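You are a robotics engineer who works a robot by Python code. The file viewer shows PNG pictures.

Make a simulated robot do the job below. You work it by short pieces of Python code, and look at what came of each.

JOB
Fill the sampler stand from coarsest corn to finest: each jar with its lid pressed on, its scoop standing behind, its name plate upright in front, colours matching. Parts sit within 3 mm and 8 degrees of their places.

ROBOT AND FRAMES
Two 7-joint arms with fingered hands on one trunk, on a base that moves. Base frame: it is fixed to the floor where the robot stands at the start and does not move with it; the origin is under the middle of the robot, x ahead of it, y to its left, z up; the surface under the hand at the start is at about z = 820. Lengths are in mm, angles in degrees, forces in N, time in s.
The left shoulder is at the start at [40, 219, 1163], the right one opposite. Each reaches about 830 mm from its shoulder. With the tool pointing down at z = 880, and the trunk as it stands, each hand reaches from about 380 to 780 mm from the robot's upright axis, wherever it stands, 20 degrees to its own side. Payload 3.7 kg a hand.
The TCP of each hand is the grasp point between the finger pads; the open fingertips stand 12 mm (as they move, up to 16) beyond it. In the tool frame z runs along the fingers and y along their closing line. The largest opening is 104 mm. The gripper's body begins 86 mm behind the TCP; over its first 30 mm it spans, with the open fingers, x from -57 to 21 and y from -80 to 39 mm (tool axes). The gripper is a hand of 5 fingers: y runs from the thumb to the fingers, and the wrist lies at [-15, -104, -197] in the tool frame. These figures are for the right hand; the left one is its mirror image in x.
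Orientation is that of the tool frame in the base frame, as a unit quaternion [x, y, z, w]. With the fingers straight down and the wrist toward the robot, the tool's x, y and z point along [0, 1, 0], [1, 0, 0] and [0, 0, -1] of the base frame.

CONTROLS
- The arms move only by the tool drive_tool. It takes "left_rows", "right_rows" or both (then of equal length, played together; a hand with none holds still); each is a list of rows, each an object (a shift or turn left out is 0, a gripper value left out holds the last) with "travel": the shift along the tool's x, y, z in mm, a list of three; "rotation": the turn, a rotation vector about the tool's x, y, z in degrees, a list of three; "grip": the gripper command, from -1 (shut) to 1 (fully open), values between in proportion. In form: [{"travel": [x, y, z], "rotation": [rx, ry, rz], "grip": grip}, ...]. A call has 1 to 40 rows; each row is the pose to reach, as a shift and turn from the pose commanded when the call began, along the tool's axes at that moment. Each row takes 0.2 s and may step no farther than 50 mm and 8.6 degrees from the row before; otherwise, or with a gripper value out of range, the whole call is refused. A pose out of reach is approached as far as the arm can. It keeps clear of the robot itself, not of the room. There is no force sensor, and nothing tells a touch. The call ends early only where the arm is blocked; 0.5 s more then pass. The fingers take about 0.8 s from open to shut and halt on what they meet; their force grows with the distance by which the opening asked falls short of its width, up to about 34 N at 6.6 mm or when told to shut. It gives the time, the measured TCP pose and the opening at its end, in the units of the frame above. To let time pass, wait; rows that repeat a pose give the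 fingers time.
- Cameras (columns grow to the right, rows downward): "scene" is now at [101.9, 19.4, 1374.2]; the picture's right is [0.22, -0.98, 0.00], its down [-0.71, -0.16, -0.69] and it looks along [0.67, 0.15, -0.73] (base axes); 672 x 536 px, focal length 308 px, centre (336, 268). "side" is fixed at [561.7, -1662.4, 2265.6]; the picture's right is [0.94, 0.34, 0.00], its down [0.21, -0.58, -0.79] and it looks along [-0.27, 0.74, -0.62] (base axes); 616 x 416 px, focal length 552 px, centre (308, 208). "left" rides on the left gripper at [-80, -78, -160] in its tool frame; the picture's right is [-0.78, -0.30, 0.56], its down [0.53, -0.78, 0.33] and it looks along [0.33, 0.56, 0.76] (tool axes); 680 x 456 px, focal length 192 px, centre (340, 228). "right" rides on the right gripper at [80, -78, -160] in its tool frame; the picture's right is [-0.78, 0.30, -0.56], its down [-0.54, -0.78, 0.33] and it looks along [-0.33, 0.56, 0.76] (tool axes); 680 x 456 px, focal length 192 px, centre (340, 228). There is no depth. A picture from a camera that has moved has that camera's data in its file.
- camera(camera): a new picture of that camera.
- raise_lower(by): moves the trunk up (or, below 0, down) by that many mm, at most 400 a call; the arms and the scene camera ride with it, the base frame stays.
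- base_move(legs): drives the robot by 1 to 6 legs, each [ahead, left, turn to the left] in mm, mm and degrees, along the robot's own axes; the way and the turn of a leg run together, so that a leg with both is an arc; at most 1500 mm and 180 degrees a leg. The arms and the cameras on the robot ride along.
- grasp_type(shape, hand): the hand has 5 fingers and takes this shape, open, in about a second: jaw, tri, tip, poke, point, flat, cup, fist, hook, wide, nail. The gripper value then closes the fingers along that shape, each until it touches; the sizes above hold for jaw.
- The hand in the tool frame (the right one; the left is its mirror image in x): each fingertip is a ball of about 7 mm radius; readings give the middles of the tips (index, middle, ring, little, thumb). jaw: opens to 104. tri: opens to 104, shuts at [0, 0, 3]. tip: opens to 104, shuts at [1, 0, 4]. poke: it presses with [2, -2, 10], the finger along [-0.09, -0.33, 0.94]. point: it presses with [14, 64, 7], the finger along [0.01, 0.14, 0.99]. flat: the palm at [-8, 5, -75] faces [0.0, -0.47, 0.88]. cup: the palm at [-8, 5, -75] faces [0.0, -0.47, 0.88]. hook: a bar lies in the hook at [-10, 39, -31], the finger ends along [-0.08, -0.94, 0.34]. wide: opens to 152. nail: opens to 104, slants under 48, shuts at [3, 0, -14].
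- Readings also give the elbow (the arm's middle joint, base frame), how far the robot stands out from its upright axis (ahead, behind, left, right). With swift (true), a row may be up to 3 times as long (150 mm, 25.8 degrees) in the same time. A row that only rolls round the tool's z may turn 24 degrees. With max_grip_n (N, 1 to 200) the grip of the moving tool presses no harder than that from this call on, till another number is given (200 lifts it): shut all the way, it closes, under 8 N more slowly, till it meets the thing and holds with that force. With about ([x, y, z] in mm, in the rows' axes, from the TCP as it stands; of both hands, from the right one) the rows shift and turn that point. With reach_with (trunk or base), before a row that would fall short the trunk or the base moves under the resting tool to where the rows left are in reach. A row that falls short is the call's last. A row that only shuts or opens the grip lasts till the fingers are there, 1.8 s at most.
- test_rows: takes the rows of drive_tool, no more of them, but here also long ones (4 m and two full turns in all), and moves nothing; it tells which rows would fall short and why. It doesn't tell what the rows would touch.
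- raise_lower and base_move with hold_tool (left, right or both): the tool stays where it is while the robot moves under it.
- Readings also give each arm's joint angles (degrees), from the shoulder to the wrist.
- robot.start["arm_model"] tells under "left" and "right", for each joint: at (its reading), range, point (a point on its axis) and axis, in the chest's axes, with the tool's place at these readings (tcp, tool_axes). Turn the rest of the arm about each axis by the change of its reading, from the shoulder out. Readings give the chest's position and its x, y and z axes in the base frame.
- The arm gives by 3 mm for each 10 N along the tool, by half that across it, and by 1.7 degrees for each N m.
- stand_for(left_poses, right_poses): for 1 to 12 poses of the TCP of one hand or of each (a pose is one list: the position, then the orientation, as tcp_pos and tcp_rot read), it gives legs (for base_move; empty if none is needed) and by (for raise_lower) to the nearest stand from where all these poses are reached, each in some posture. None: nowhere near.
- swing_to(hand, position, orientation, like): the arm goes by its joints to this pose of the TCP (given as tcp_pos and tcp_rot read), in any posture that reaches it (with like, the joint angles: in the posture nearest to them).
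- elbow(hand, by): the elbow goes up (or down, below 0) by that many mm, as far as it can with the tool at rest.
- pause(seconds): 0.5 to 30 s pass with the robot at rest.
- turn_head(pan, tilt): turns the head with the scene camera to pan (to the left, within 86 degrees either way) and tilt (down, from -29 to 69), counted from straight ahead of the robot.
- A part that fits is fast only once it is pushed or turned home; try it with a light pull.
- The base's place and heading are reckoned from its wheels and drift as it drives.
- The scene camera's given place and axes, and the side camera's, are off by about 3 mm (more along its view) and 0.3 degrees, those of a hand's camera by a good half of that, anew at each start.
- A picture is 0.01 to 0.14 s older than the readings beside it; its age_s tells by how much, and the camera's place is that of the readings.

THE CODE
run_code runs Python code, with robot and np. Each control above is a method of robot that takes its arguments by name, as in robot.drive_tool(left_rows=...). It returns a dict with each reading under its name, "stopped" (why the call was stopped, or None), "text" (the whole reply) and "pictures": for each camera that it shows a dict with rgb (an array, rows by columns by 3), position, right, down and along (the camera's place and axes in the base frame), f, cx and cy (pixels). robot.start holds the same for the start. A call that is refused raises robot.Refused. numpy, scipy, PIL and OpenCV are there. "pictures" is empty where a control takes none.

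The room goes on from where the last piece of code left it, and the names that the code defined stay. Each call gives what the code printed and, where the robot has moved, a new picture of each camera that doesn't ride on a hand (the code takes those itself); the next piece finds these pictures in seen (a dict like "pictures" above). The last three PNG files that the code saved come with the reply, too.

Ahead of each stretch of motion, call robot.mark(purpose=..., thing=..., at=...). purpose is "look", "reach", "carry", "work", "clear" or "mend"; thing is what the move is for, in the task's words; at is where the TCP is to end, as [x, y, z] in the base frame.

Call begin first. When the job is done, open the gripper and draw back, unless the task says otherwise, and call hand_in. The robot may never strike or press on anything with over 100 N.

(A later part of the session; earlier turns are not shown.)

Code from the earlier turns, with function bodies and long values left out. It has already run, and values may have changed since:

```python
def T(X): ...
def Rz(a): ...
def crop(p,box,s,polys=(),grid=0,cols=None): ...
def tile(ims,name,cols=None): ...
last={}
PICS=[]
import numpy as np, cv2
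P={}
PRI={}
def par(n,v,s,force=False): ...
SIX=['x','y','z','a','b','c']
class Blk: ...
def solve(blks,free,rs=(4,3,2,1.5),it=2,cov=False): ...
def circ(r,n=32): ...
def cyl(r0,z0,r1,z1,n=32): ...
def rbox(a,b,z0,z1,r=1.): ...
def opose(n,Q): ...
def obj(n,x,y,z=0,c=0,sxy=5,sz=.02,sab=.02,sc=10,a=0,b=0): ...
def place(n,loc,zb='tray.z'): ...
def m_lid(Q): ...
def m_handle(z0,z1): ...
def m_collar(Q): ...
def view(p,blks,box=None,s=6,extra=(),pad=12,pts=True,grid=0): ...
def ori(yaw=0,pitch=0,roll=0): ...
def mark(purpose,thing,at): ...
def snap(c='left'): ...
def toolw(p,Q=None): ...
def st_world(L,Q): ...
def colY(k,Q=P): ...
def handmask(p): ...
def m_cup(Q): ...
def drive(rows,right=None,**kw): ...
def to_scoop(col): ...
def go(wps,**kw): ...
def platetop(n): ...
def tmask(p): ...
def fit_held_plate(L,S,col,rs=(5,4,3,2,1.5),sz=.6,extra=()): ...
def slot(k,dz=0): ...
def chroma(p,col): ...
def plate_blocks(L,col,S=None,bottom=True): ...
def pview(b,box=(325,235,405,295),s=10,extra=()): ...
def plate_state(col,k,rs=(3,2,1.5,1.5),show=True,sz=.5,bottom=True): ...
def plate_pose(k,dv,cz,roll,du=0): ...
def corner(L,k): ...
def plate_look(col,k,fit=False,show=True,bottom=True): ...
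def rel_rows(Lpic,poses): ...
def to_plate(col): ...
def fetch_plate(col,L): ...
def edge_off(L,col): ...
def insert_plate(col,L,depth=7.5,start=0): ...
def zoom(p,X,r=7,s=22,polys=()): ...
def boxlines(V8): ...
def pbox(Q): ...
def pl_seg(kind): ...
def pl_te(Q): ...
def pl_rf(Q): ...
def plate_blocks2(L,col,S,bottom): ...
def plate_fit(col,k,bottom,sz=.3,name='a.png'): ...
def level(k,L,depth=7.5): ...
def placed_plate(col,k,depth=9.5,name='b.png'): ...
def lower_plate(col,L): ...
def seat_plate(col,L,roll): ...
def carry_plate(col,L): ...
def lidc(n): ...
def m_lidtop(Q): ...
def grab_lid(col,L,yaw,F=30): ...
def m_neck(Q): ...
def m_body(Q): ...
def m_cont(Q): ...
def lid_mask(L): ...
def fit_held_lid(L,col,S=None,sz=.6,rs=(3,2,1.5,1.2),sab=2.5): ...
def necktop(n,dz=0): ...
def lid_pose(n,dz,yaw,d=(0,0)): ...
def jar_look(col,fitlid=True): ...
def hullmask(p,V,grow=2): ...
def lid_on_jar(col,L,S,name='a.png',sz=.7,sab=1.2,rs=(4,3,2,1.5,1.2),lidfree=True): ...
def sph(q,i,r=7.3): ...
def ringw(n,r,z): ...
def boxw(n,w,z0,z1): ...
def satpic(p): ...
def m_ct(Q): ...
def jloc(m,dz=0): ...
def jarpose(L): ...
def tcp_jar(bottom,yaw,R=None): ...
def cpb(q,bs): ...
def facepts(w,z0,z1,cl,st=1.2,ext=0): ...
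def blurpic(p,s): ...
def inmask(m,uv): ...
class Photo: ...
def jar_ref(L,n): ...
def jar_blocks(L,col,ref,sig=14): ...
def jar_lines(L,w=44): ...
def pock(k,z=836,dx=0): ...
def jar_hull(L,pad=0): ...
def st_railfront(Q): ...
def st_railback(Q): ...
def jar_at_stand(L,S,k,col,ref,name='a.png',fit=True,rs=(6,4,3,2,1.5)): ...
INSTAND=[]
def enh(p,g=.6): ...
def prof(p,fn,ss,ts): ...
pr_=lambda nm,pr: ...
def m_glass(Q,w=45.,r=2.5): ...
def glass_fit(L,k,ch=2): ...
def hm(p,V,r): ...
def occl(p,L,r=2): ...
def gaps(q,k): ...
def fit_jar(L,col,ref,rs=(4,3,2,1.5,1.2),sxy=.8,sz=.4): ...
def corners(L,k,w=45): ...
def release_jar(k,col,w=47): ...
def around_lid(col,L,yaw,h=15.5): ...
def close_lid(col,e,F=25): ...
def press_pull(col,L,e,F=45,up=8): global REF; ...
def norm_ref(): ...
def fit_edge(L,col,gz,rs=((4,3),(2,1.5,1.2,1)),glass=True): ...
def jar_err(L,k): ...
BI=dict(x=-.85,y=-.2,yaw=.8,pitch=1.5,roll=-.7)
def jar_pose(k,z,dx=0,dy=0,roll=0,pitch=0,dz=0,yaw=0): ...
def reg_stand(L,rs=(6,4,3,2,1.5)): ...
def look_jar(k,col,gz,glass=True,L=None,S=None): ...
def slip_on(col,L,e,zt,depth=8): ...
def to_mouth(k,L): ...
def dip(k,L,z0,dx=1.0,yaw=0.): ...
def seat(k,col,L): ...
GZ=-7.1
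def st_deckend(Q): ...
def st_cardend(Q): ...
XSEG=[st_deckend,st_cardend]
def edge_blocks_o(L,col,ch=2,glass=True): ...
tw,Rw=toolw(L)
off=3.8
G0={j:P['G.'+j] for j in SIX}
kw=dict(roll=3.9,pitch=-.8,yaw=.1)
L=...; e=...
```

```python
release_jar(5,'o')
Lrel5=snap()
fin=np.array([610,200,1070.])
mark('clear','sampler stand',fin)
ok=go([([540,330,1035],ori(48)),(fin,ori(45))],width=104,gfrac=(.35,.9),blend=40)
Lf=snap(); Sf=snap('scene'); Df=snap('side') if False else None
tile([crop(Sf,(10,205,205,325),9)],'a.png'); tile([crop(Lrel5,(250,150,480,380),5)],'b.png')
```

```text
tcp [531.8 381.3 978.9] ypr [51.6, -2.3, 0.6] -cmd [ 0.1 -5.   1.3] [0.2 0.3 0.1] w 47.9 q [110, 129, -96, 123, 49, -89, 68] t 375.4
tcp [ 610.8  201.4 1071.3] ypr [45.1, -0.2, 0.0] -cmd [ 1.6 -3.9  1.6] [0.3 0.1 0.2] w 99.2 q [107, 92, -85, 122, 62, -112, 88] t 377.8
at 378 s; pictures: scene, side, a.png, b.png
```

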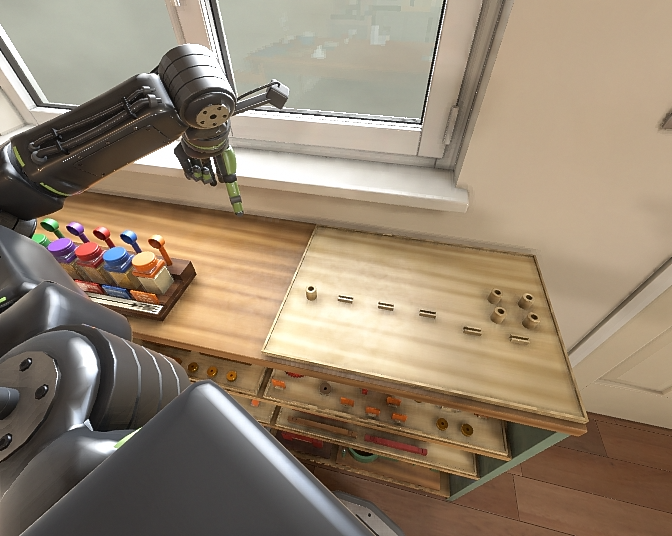

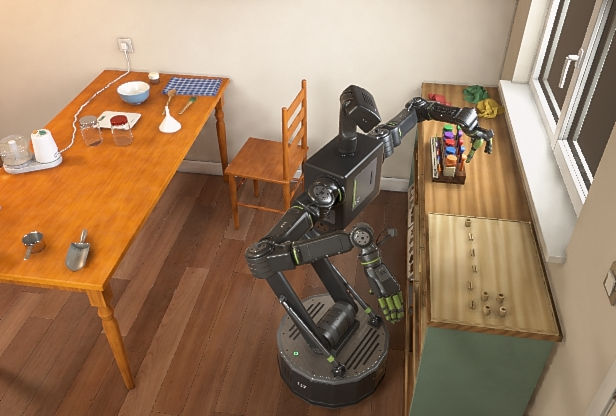

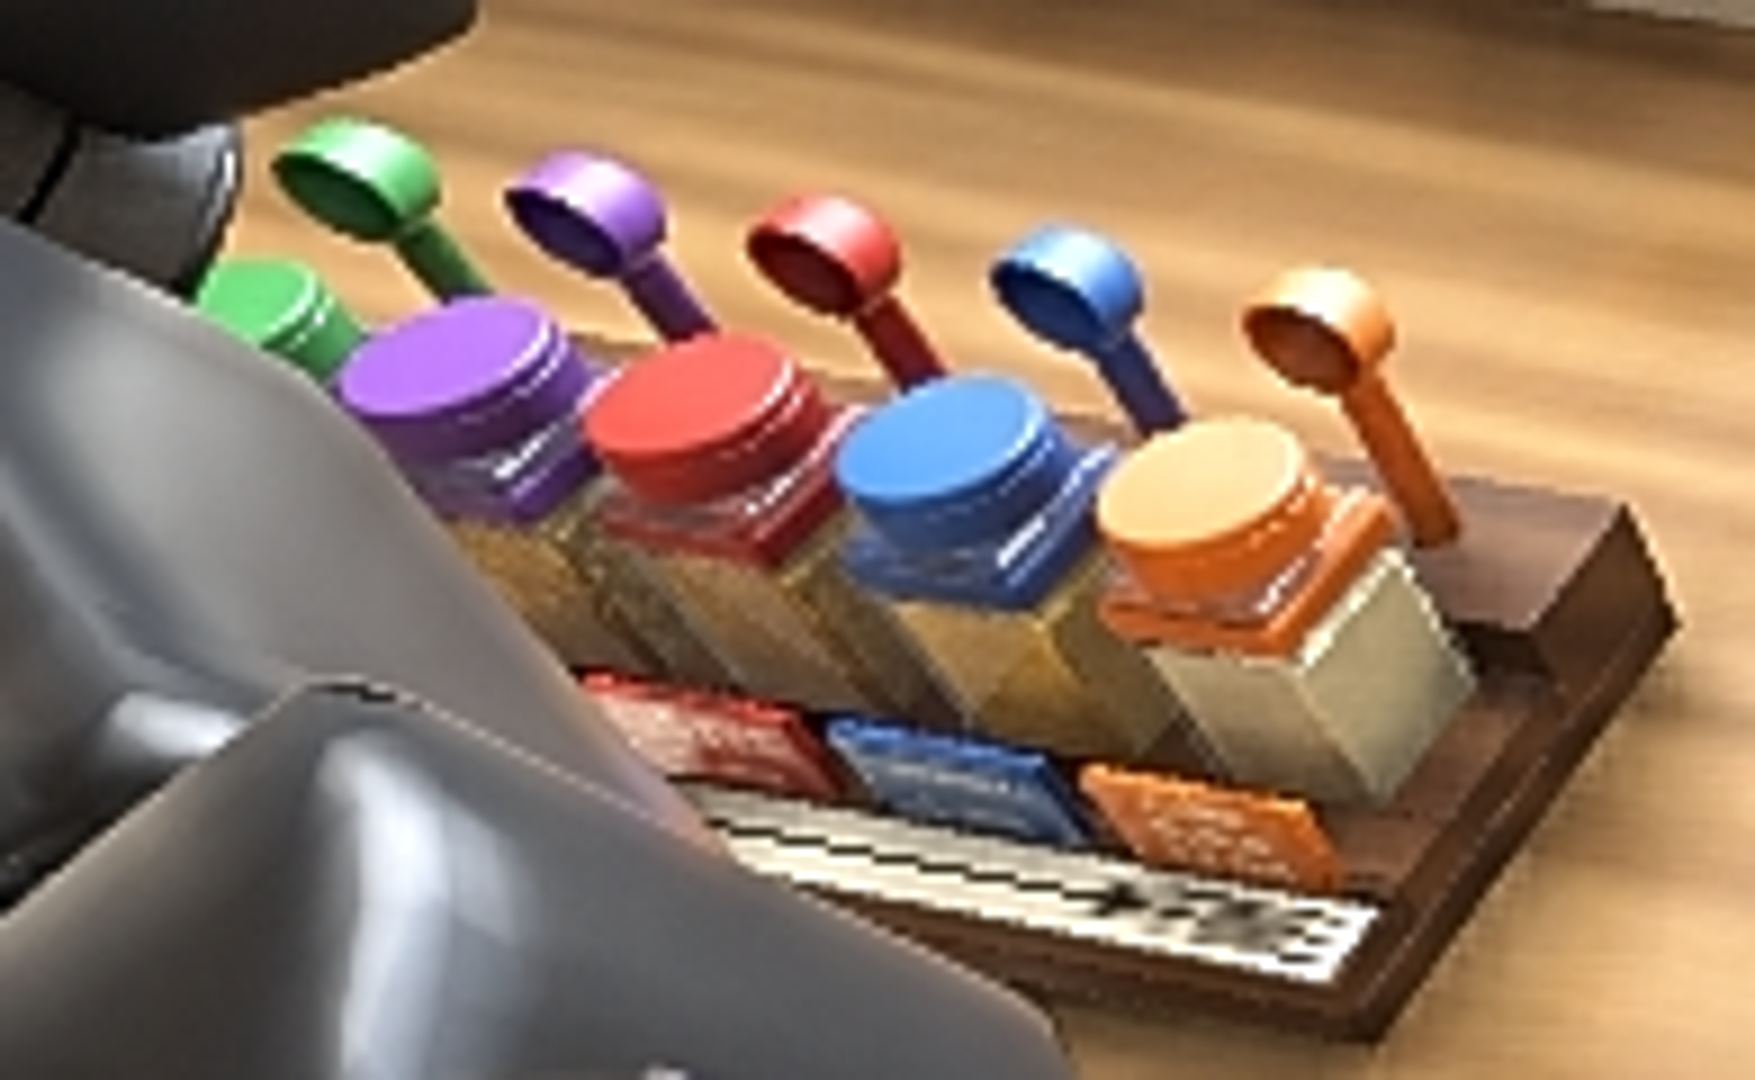

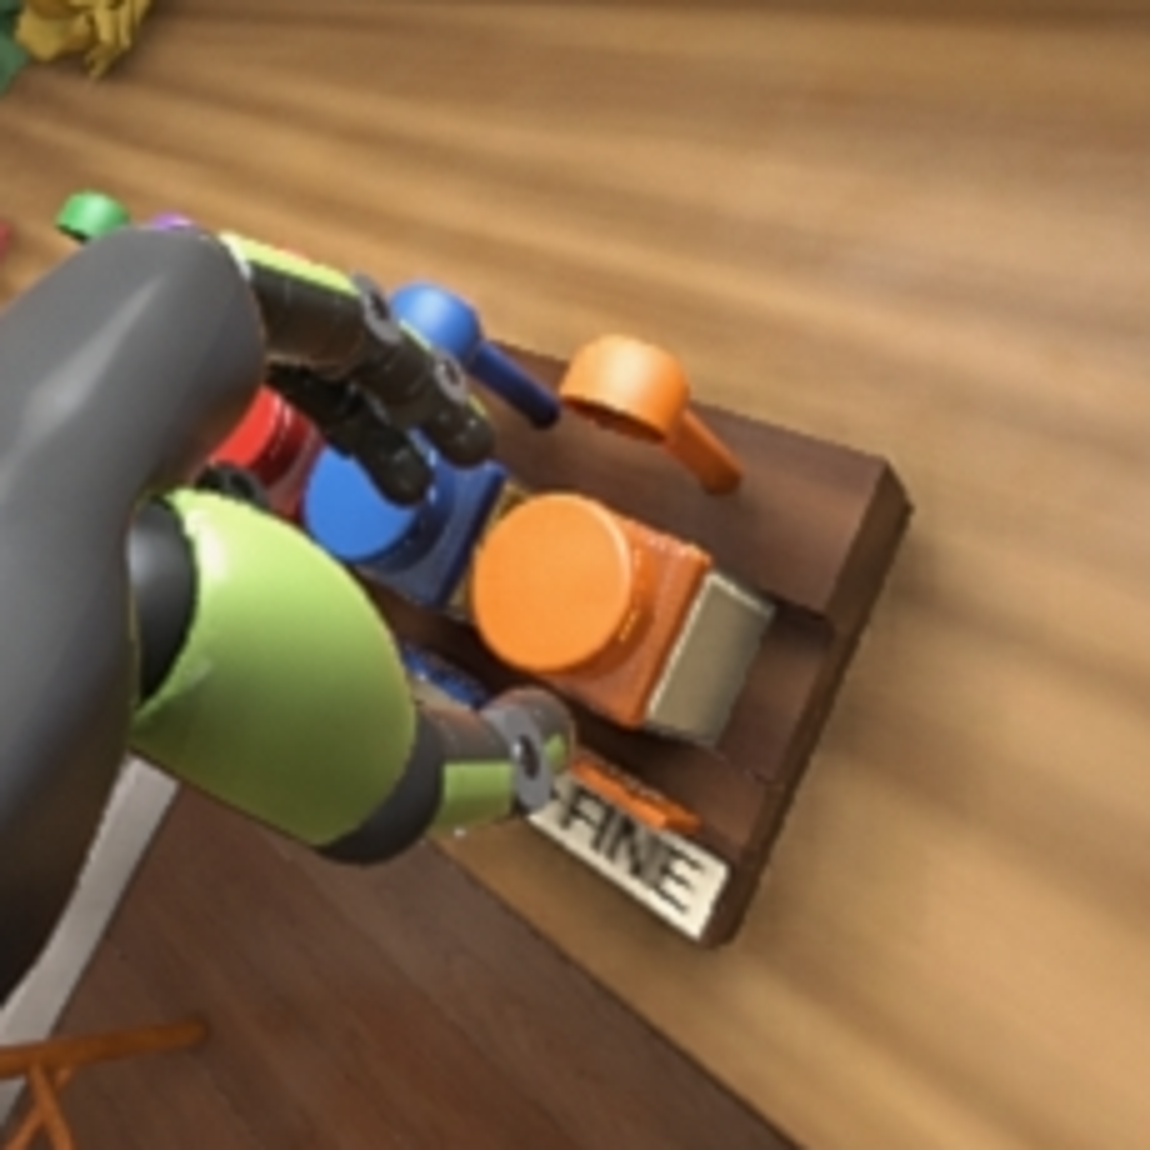

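```python
byn={p['nm']:p for p in PICS if 'nm' in p}
COL=' gprbo'
lefts=[p for p in PICS if p.get('cam')=='left' and 'nm' in p and p['id']>=204]
near=[p for p in lefts if toolw(p)[0][1]>360]
print([(p['nm'],toolw(p)[0].round().astype(int).tolist()) for p in near if toolw(p)[0][2]>970])
rel={}  # pictures taken just after each release, and at each hover
for p in near:
    t=toolw(p)[0]
    if t[2]>970:
        k=int(round(3-(t[1]-527)/68)); rel.setdefault(k,[]).append(p)
keep=list(INSTAND)
for k,ps in rel.items():
    p=ps[-1]; INSTAND[:]=list(range(1,k+1))
    for j,v in zip(SIX,(0,0,300,0,0,0)): P['G.'+j]=v
    XS=XSEG; XSEG=XS if k>=4 else []
    reg_stand(p); XSEG=XS
INSTAND[:]=keep
def m_pv(Q): return rbox(Q['pl.t'],Q['pl.w'],10.2,Q['pl.h'],.5)
def jars_mask(p,upto,skip=None):
    m=handmask(p)
    for j in range(1,upto+1):
        if j!=skip: m|=hm(p,st_world(np.r_[rbox(46,46,850,917,2),cyl(22,917,22,934)]+[-50,colY(j),0],P),2)
    return m
ims=[]
for k in range(1,6):
    n='FP%d'%k; c=st_world([[P['sd.sx'],colY(k),840.1]],P)[0]; obj(n,c[0],c[1],c[2],c=P['st.c'],sxy=1,sz=1.5,sab=5,sc=2); PRI[n+'.a']=(0,1.5)
    bs=[]
    for kk in (k-2,k-1,k):
        for p in rel.get(kk,[]):
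            q=chroma(p,COL[k]); q['mask']=jars_mask(p,kk)
            if p is not rel[kk][-1]:
                tw=toolw(p)[0]; q['mask']|=hm(p,rbox(52,52,-100,4,2)+tw,2)
            bs.append(Blk(q,place(n,m_pv,None),'hull',sign=-1,thr=6,sig=.7))
    sd=solve(bs,lambda s:s.startswith(n+'.'),rs=(4,3,2,1.5))
    t,R=opose(n,P); d=Rz(-P['st.c'])@(t-c)
    print('plate',k,'offset',d.round(1).tolist(),'lean',round(P[n+'.b'],1),'+-',round(sd[n+'.b'],1),'side tilt',round(P[n+'.a'],1),'yaw',round(P[n+'.c']-P['st.c'],1),[len(b.i) for b in bs])
    b=max(bs,key=lambda b:len(b.i)); ims.append(view(byn[b.p['nm']],cpb(byn[b.p['nm']],[b]),None,6,pad=8))
tile(ims,'a.png')
```

```text
[('l204', [530, 657, 987]), ('l224', [534, 655, 977]), ('l239', [531, 588, 976]), ('l249', [530, 588, 979]), ('l264', [529, 518, 978]), ('l274', [529, 520, 978]), ('l302', [535, 450, 982]), ('l312', [533, 448, 980]), ('l327', [529, 381, 983]), ('l341', [533, 382, 980])]
l224.x=-0.30(0.38) l224.y=0.47(0.40) l224.z=-2.48(0.36) l224.a=-0.04(0.08) l224.b=-0.12(0.08) l224.c=-0.01(0.06)
l249.x=0.63(0.39) l249.y=-0.28(0.39) l249.z=-1.34(0.34) l249.a=0.13(0.07) l249.b=0.02(0.08) l249.c=0.04(0.07)
l274.x=0.26(0.46) l274.y=0.33(0.45) l274.z=-1.24(0.36) l274.a=-0.06(0.08) l274.b=0.04(0.10) l274.c=0.13(0.08)
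l312.x=-0.03(0.51) l312.y=0.67(0.46) l312.z=-0.60(0.37) l312.a=-0.06(0.08) l312.b=0.00(0.10) l312.c=0.10(0.08)
l341.x=0.25(0.54) l341.y=0.81(0.53) l341.z=-1.07(0.47) l341.a=-0.08(0.10) l341.b=0.05(0.10) l341.c=0.01(0.09)
plate 1 offset [0.9, -0.0, -0.4] lean 0.2 +- 0.7 side tilt -0.8 yaw 0.3 [18, 29]
plate 2 offset [1.2, 0.8, -1.3] lean -0.6 +- 0.3 side tilt -0.6 yaw 0.5 [81, 81, 18, 34]
plate 3 offset [0.7, 0.6, -1.5] lean 0.3 +- 0.2 side tilt -0.1 yaw 0.0 [118, 118, 89, 84, 12, 31]
plate 4 offset [0.7, 0.2, -1.3] lean 0.2 +- 0.2 side tilt -0.8 yaw 0.3 [139, 126, 85, 82, 23, 34]
plate 5 offset [0.7, -0.1, -0.2] lean 0.5 +- 0.2 side tilt -0.5 yaw 0.2 [130, 121, 86, 82, 13, 38]
at 378 s; pictures: none, as the robot has not moved
```

```python
ims=[]
for k in range(1,6):
    n='FS%d'%k; c=st_world([[0,colY(k),836.4]],P)[0]; obj(n,c[0],c[1],c[2],c=P['st.c'],sxy=.7,sz=3,sab=2.5,sc=10)
    bs=[]
    for kk in (k-1,k):
        for p in rel.get(kk,[]):
            q=chroma(p,COL[k]); q['mask']=jars_mask(p,kk)
            if p is not rel[kk][-1]: q['mask']|=hm(p,rbox(52,52,-100,4,2)+toolw(p)[0],2)
            qc=dict(q); qc['mask']=q['mask']|hm(p,place(n,m_handle(32,90),None)(P),2)
            qh=dict(q); qh['mask']=q['mask']|hm(p,place(n,m_cup,None)(P),2)
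            bs+=[Blk(qc,place(n,m_cup,None),'hull',sign=-1,thr=5,sig=.7),Blk(qh,place(n,m_handle(33,88),None),'side',sign=-1,thr=5,sig=.7)]
    bs.append(Blk(Sf,place(n,m_cup,None),'hull',col=COL[k],sig=1.2))
    sd=solve(bs,lambda s:s.startswith(n+'.'),rs=(4,3,2,1.5))
    t,R=opose(n,P); d=Rz(-P['st.c'])@(t-c)
    print('scoop',k,'offset',d.round(1).tolist(),'tilt',round(P[n+'.a'],1),round(P[n+'.b'],1),'yaw',round(P[n+'.c']-P['st.c'],1),'+-',round(sd[n+'.c'],1))
    p=rel[k][-1]; ims.append(view(p,cpb(p,bs[-3:-1]),None,7,pad=6))
tile(ims,'a.png'); ims=[]
for k in range(1,6):
    n='FJ%d'%k; c=pock(k,836.3); obj(n,c[0],c[1],c[2],c=P['st.c'],sxy=.6,sz=3,sab=1,sc=2)
    p=rel[k][-1]; lid=lambda Q:m_lid(Q)+[0,0,82]; Vl=place(n,lid,None)(P); Vc=place(n,m_collar,None)(P)
    q=chroma(p,COL[k]); ql=dict(q); ql['mask']=handmask(p)|hm(p,Vc,2); qc=dict(q); qc['mask']=handmask(p)|hm(p,Vl,2)
    bs=[Blk(ql,place(n,lid,None),'hull',sign=-1,thr=4,sig=.6),Blk(qc,place(n,m_collar,None),'hull',sign=-1,thr=4,sig=.6)]
    sd=solve(bs,lambda s:s.startswith(n+'.'),rs=(3,2,1.5)); t,R=opose(n,P)
    print('jar',k,'offset',(Rz(-P['st.c'])@(t-c)).round(1).tolist(),'tilt',round(P[n+'.a'],1),round(P[n+'.b'],1),'yaw',round(P[n+'.c']-P['st.c'],1))
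    ims.append(view(p,cpb(p,bs),None,6,pad=5))
tile(ims,'b.png')
D=seen['side']; tile([crop(D,(415,110,505,200),10)],'c.png')
```

```text
scoop 1 offset [0.6, -0.0, -1.3] tilt -0.8 0.3 yaw 1.4 +- 1.1
scoop 2 offset [1.2, -0.2, 1.6] tilt -0.4 -0.3 yaw -0.9 +- 0.6
scoop 3 offset [0.4, -0.4, 1.1] tilt -0.0 -0.3 yaw 2.4 +- 0.6
scoop 4 offset [1.1, -0.3, 0.8] tilt -0.3 -0.1 yaw -2.3 +- 0.6
scoop 5 offset [0.8, -0.4, 2.4] tilt -0.0 0.2 yaw 1.8 +- 0.8
jar 1 offset [0.2, 0.3, -1.5] tilt -0.5 0.7 yaw 0.6
jar 2 offset [0.3, -0.1, 1.7] tilt 0.4 0.2 yaw 0.3
jar 3 offset [0.3, 0.1, 1.1] tilt -0.2 0.8 yaw 0.1
jar 4 offset [0.1, 0.2, 1.2] tilt -0.4 0.2 yaw 1.1
jar 5 offset [0.0, -0.0, 2.4] tilt 0.1 -0.0 yaw 0.4
at 378 s; pictures: a.png, b.png, c.png
```

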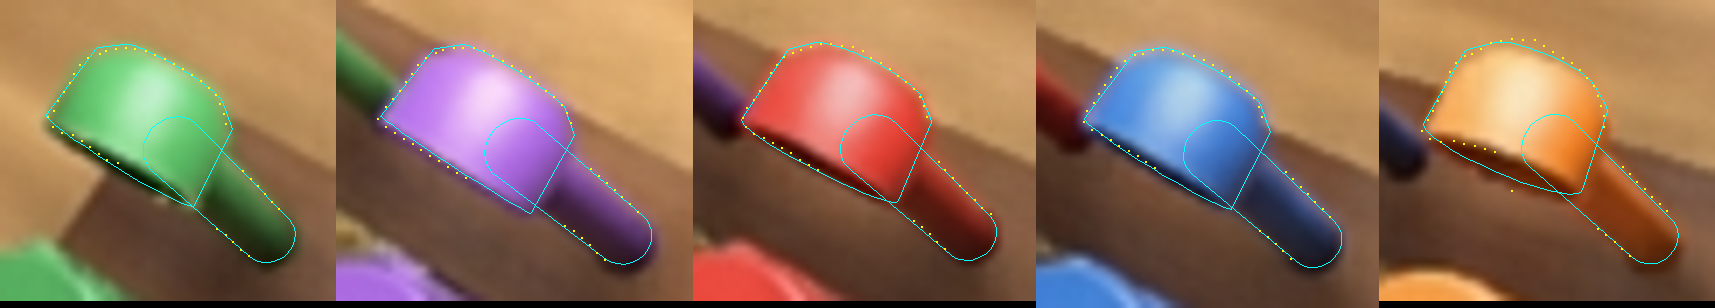

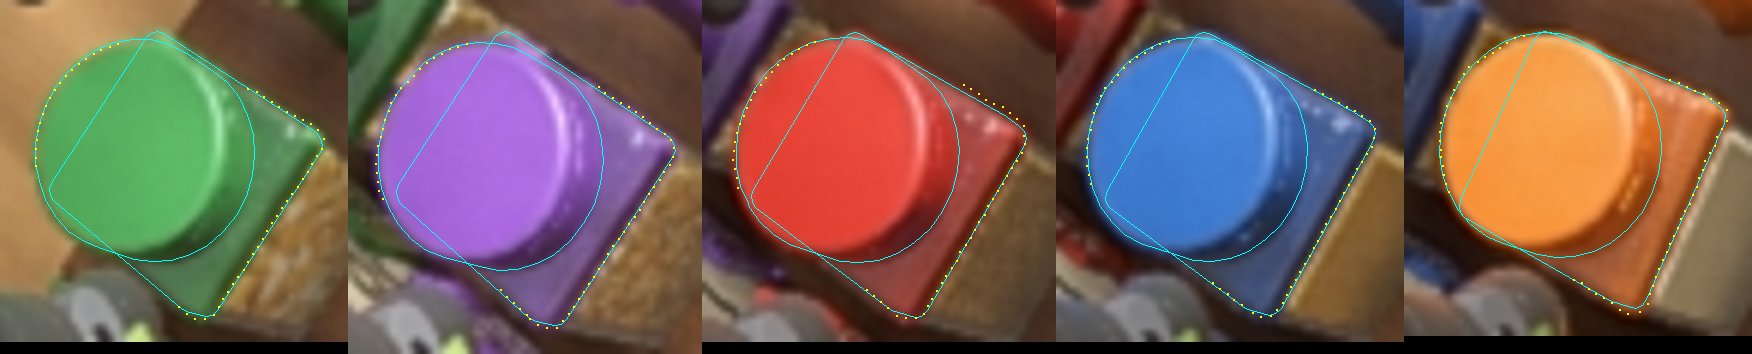

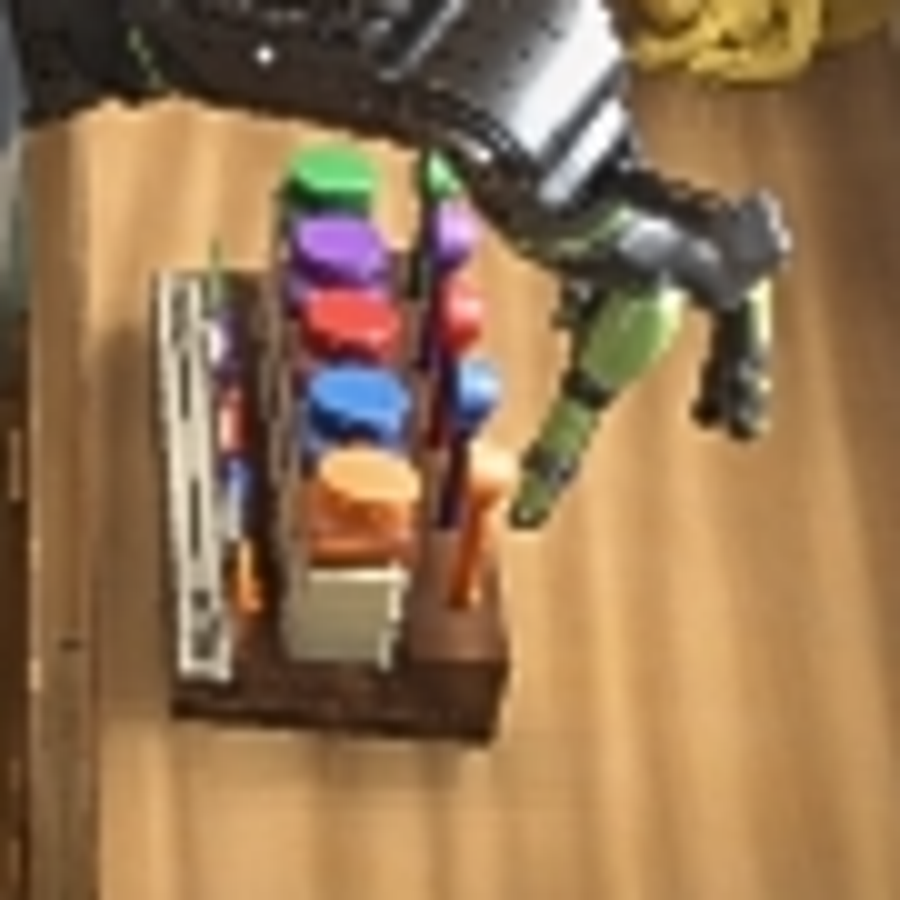

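```python
S=Sf
def top_fn(k): return lambda Q: np.c_[circ(21.2,32),np.zeros(32)]+pock(k,836.3+97.3)+[0,0,Q['Z%d'%k]]
def cup_fn(k):
    R=Rz(P['FS%d.c'%k]); c=st_world([[0,colY(k),836.4]],P)[0]
    return lambda Q: m_cup(Q)@R.T+c+[0,0,Q['ZS%d'%k]]
for k in range(1,6): par('Z%d'%k,0,3,True); par('ZS%d'%k,0,3,True)
Sm=dict(S); m=np.zeros(S['rgb'].shape[:2],'u1'); cv2.fillPoly(m,[np.array([[0,215],[36,222],[33,238],[48,250],[100,303],[130,322],[0,340]])],1); Sm['mask']=m>0
bl=[Blk(Sm,top_fn(k),'hull',thr=14,sig=.5) for k in range(1,6)]+[Blk(Sm,cup_fn(k),'hull',thr=14,sig=.5) for k in range(1,6)]
for j,s in zip(SIX,(3,3,3,.3,.3,.3)): PRI[S['nm']+'.'+j]=(0,s)
solve(bl,lambda n:n.split('.')[0]==S['nm'],rs=(2.5,2,1.5,1.2))
sd=solve(bl,lambda n:n[0]=='Z' and n[-1] in '12345',rs=(1.5,1.2,1))
print('lids  ',[(round(float(P['Z%d'%k]),1),round(float(sd['Z%d'%k]),1)) for k in range(1,6)])
print('scoops',[(round(float(P['ZS%d'%k]),1),round(float(sd['ZS%d'%k]),1)) for k in range(1,6)])
tile([view(S,cpb(S,bl),(25,212,180,290),12)],'a.png')
print(last['left_gripper_width'],last['right_gripper_width'],T(last['left_elbow']))
```

```text
lids   [(-0.5, 0.4), (0.3, 0.2), (0.3, 0.2), (0.2, 0.2), (0.2, 0.3)]
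scoops [(-0.3, 0.3), (0.0, 0.3), (-1.6, 0.4), (-0.3, 0.4), (-0.6, 0.4)]
99.2 103.8 [ 355.7  360.4 1171.2]
at 378 s; pictures: a.png
```

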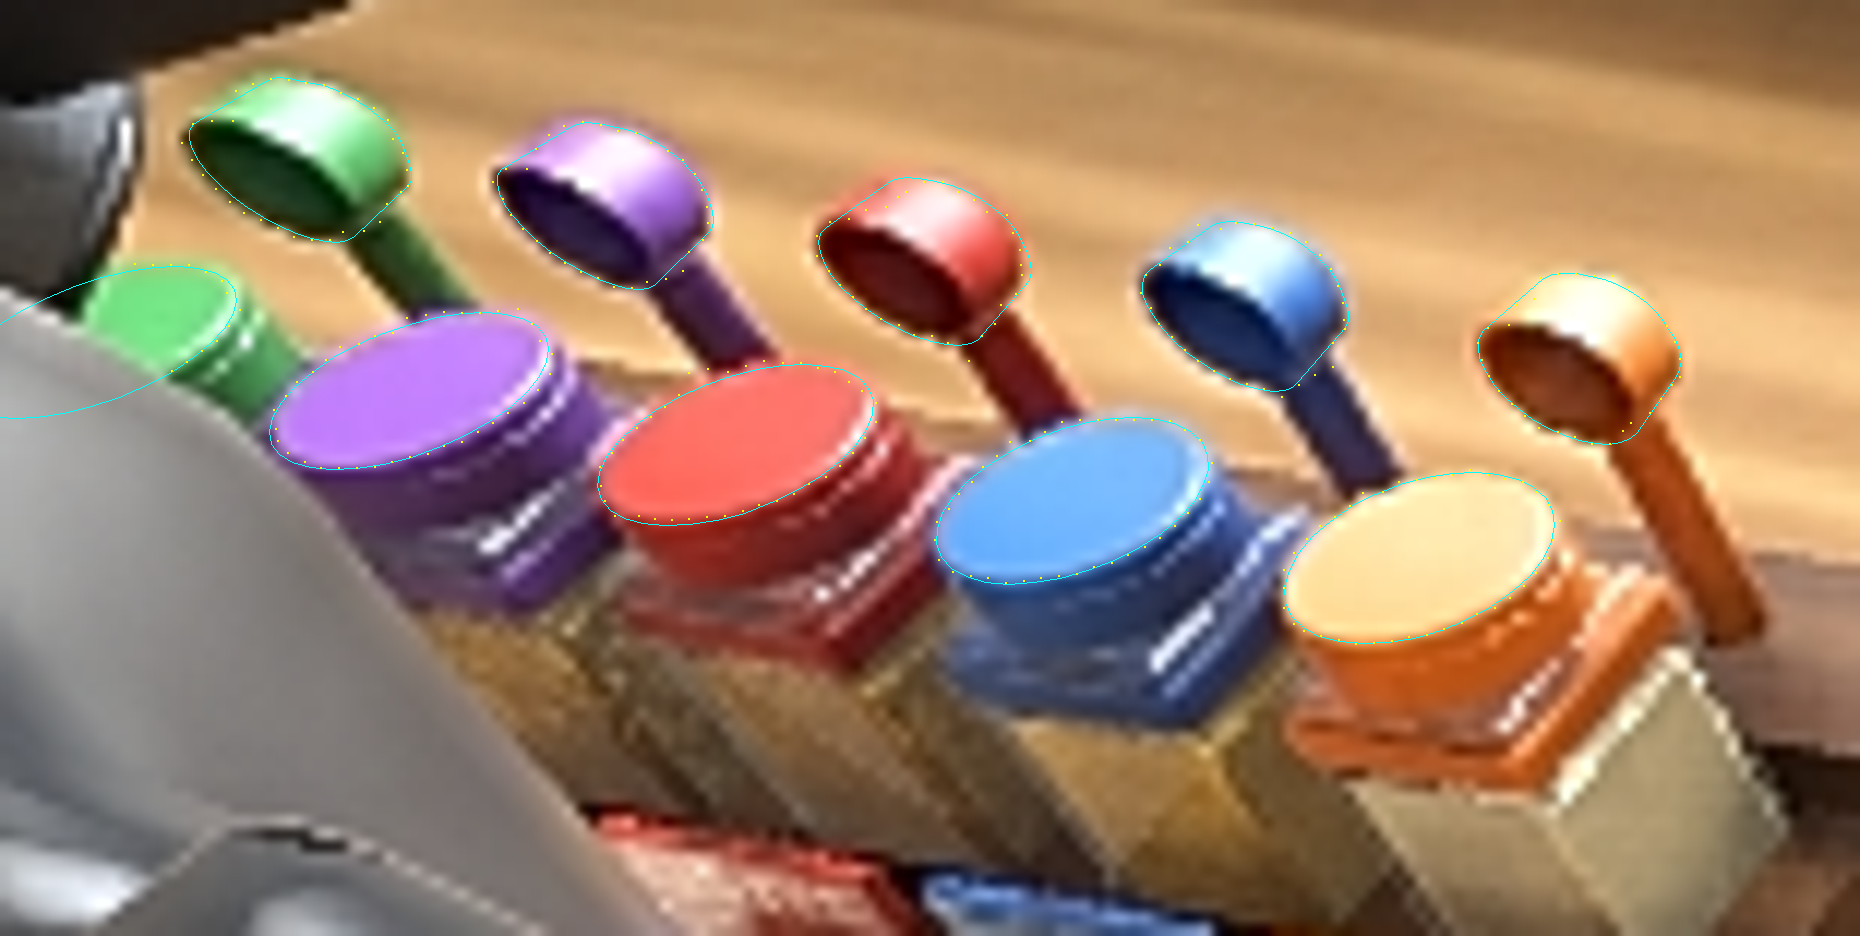

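Request:
hand_in()

```text
Handed in.
```

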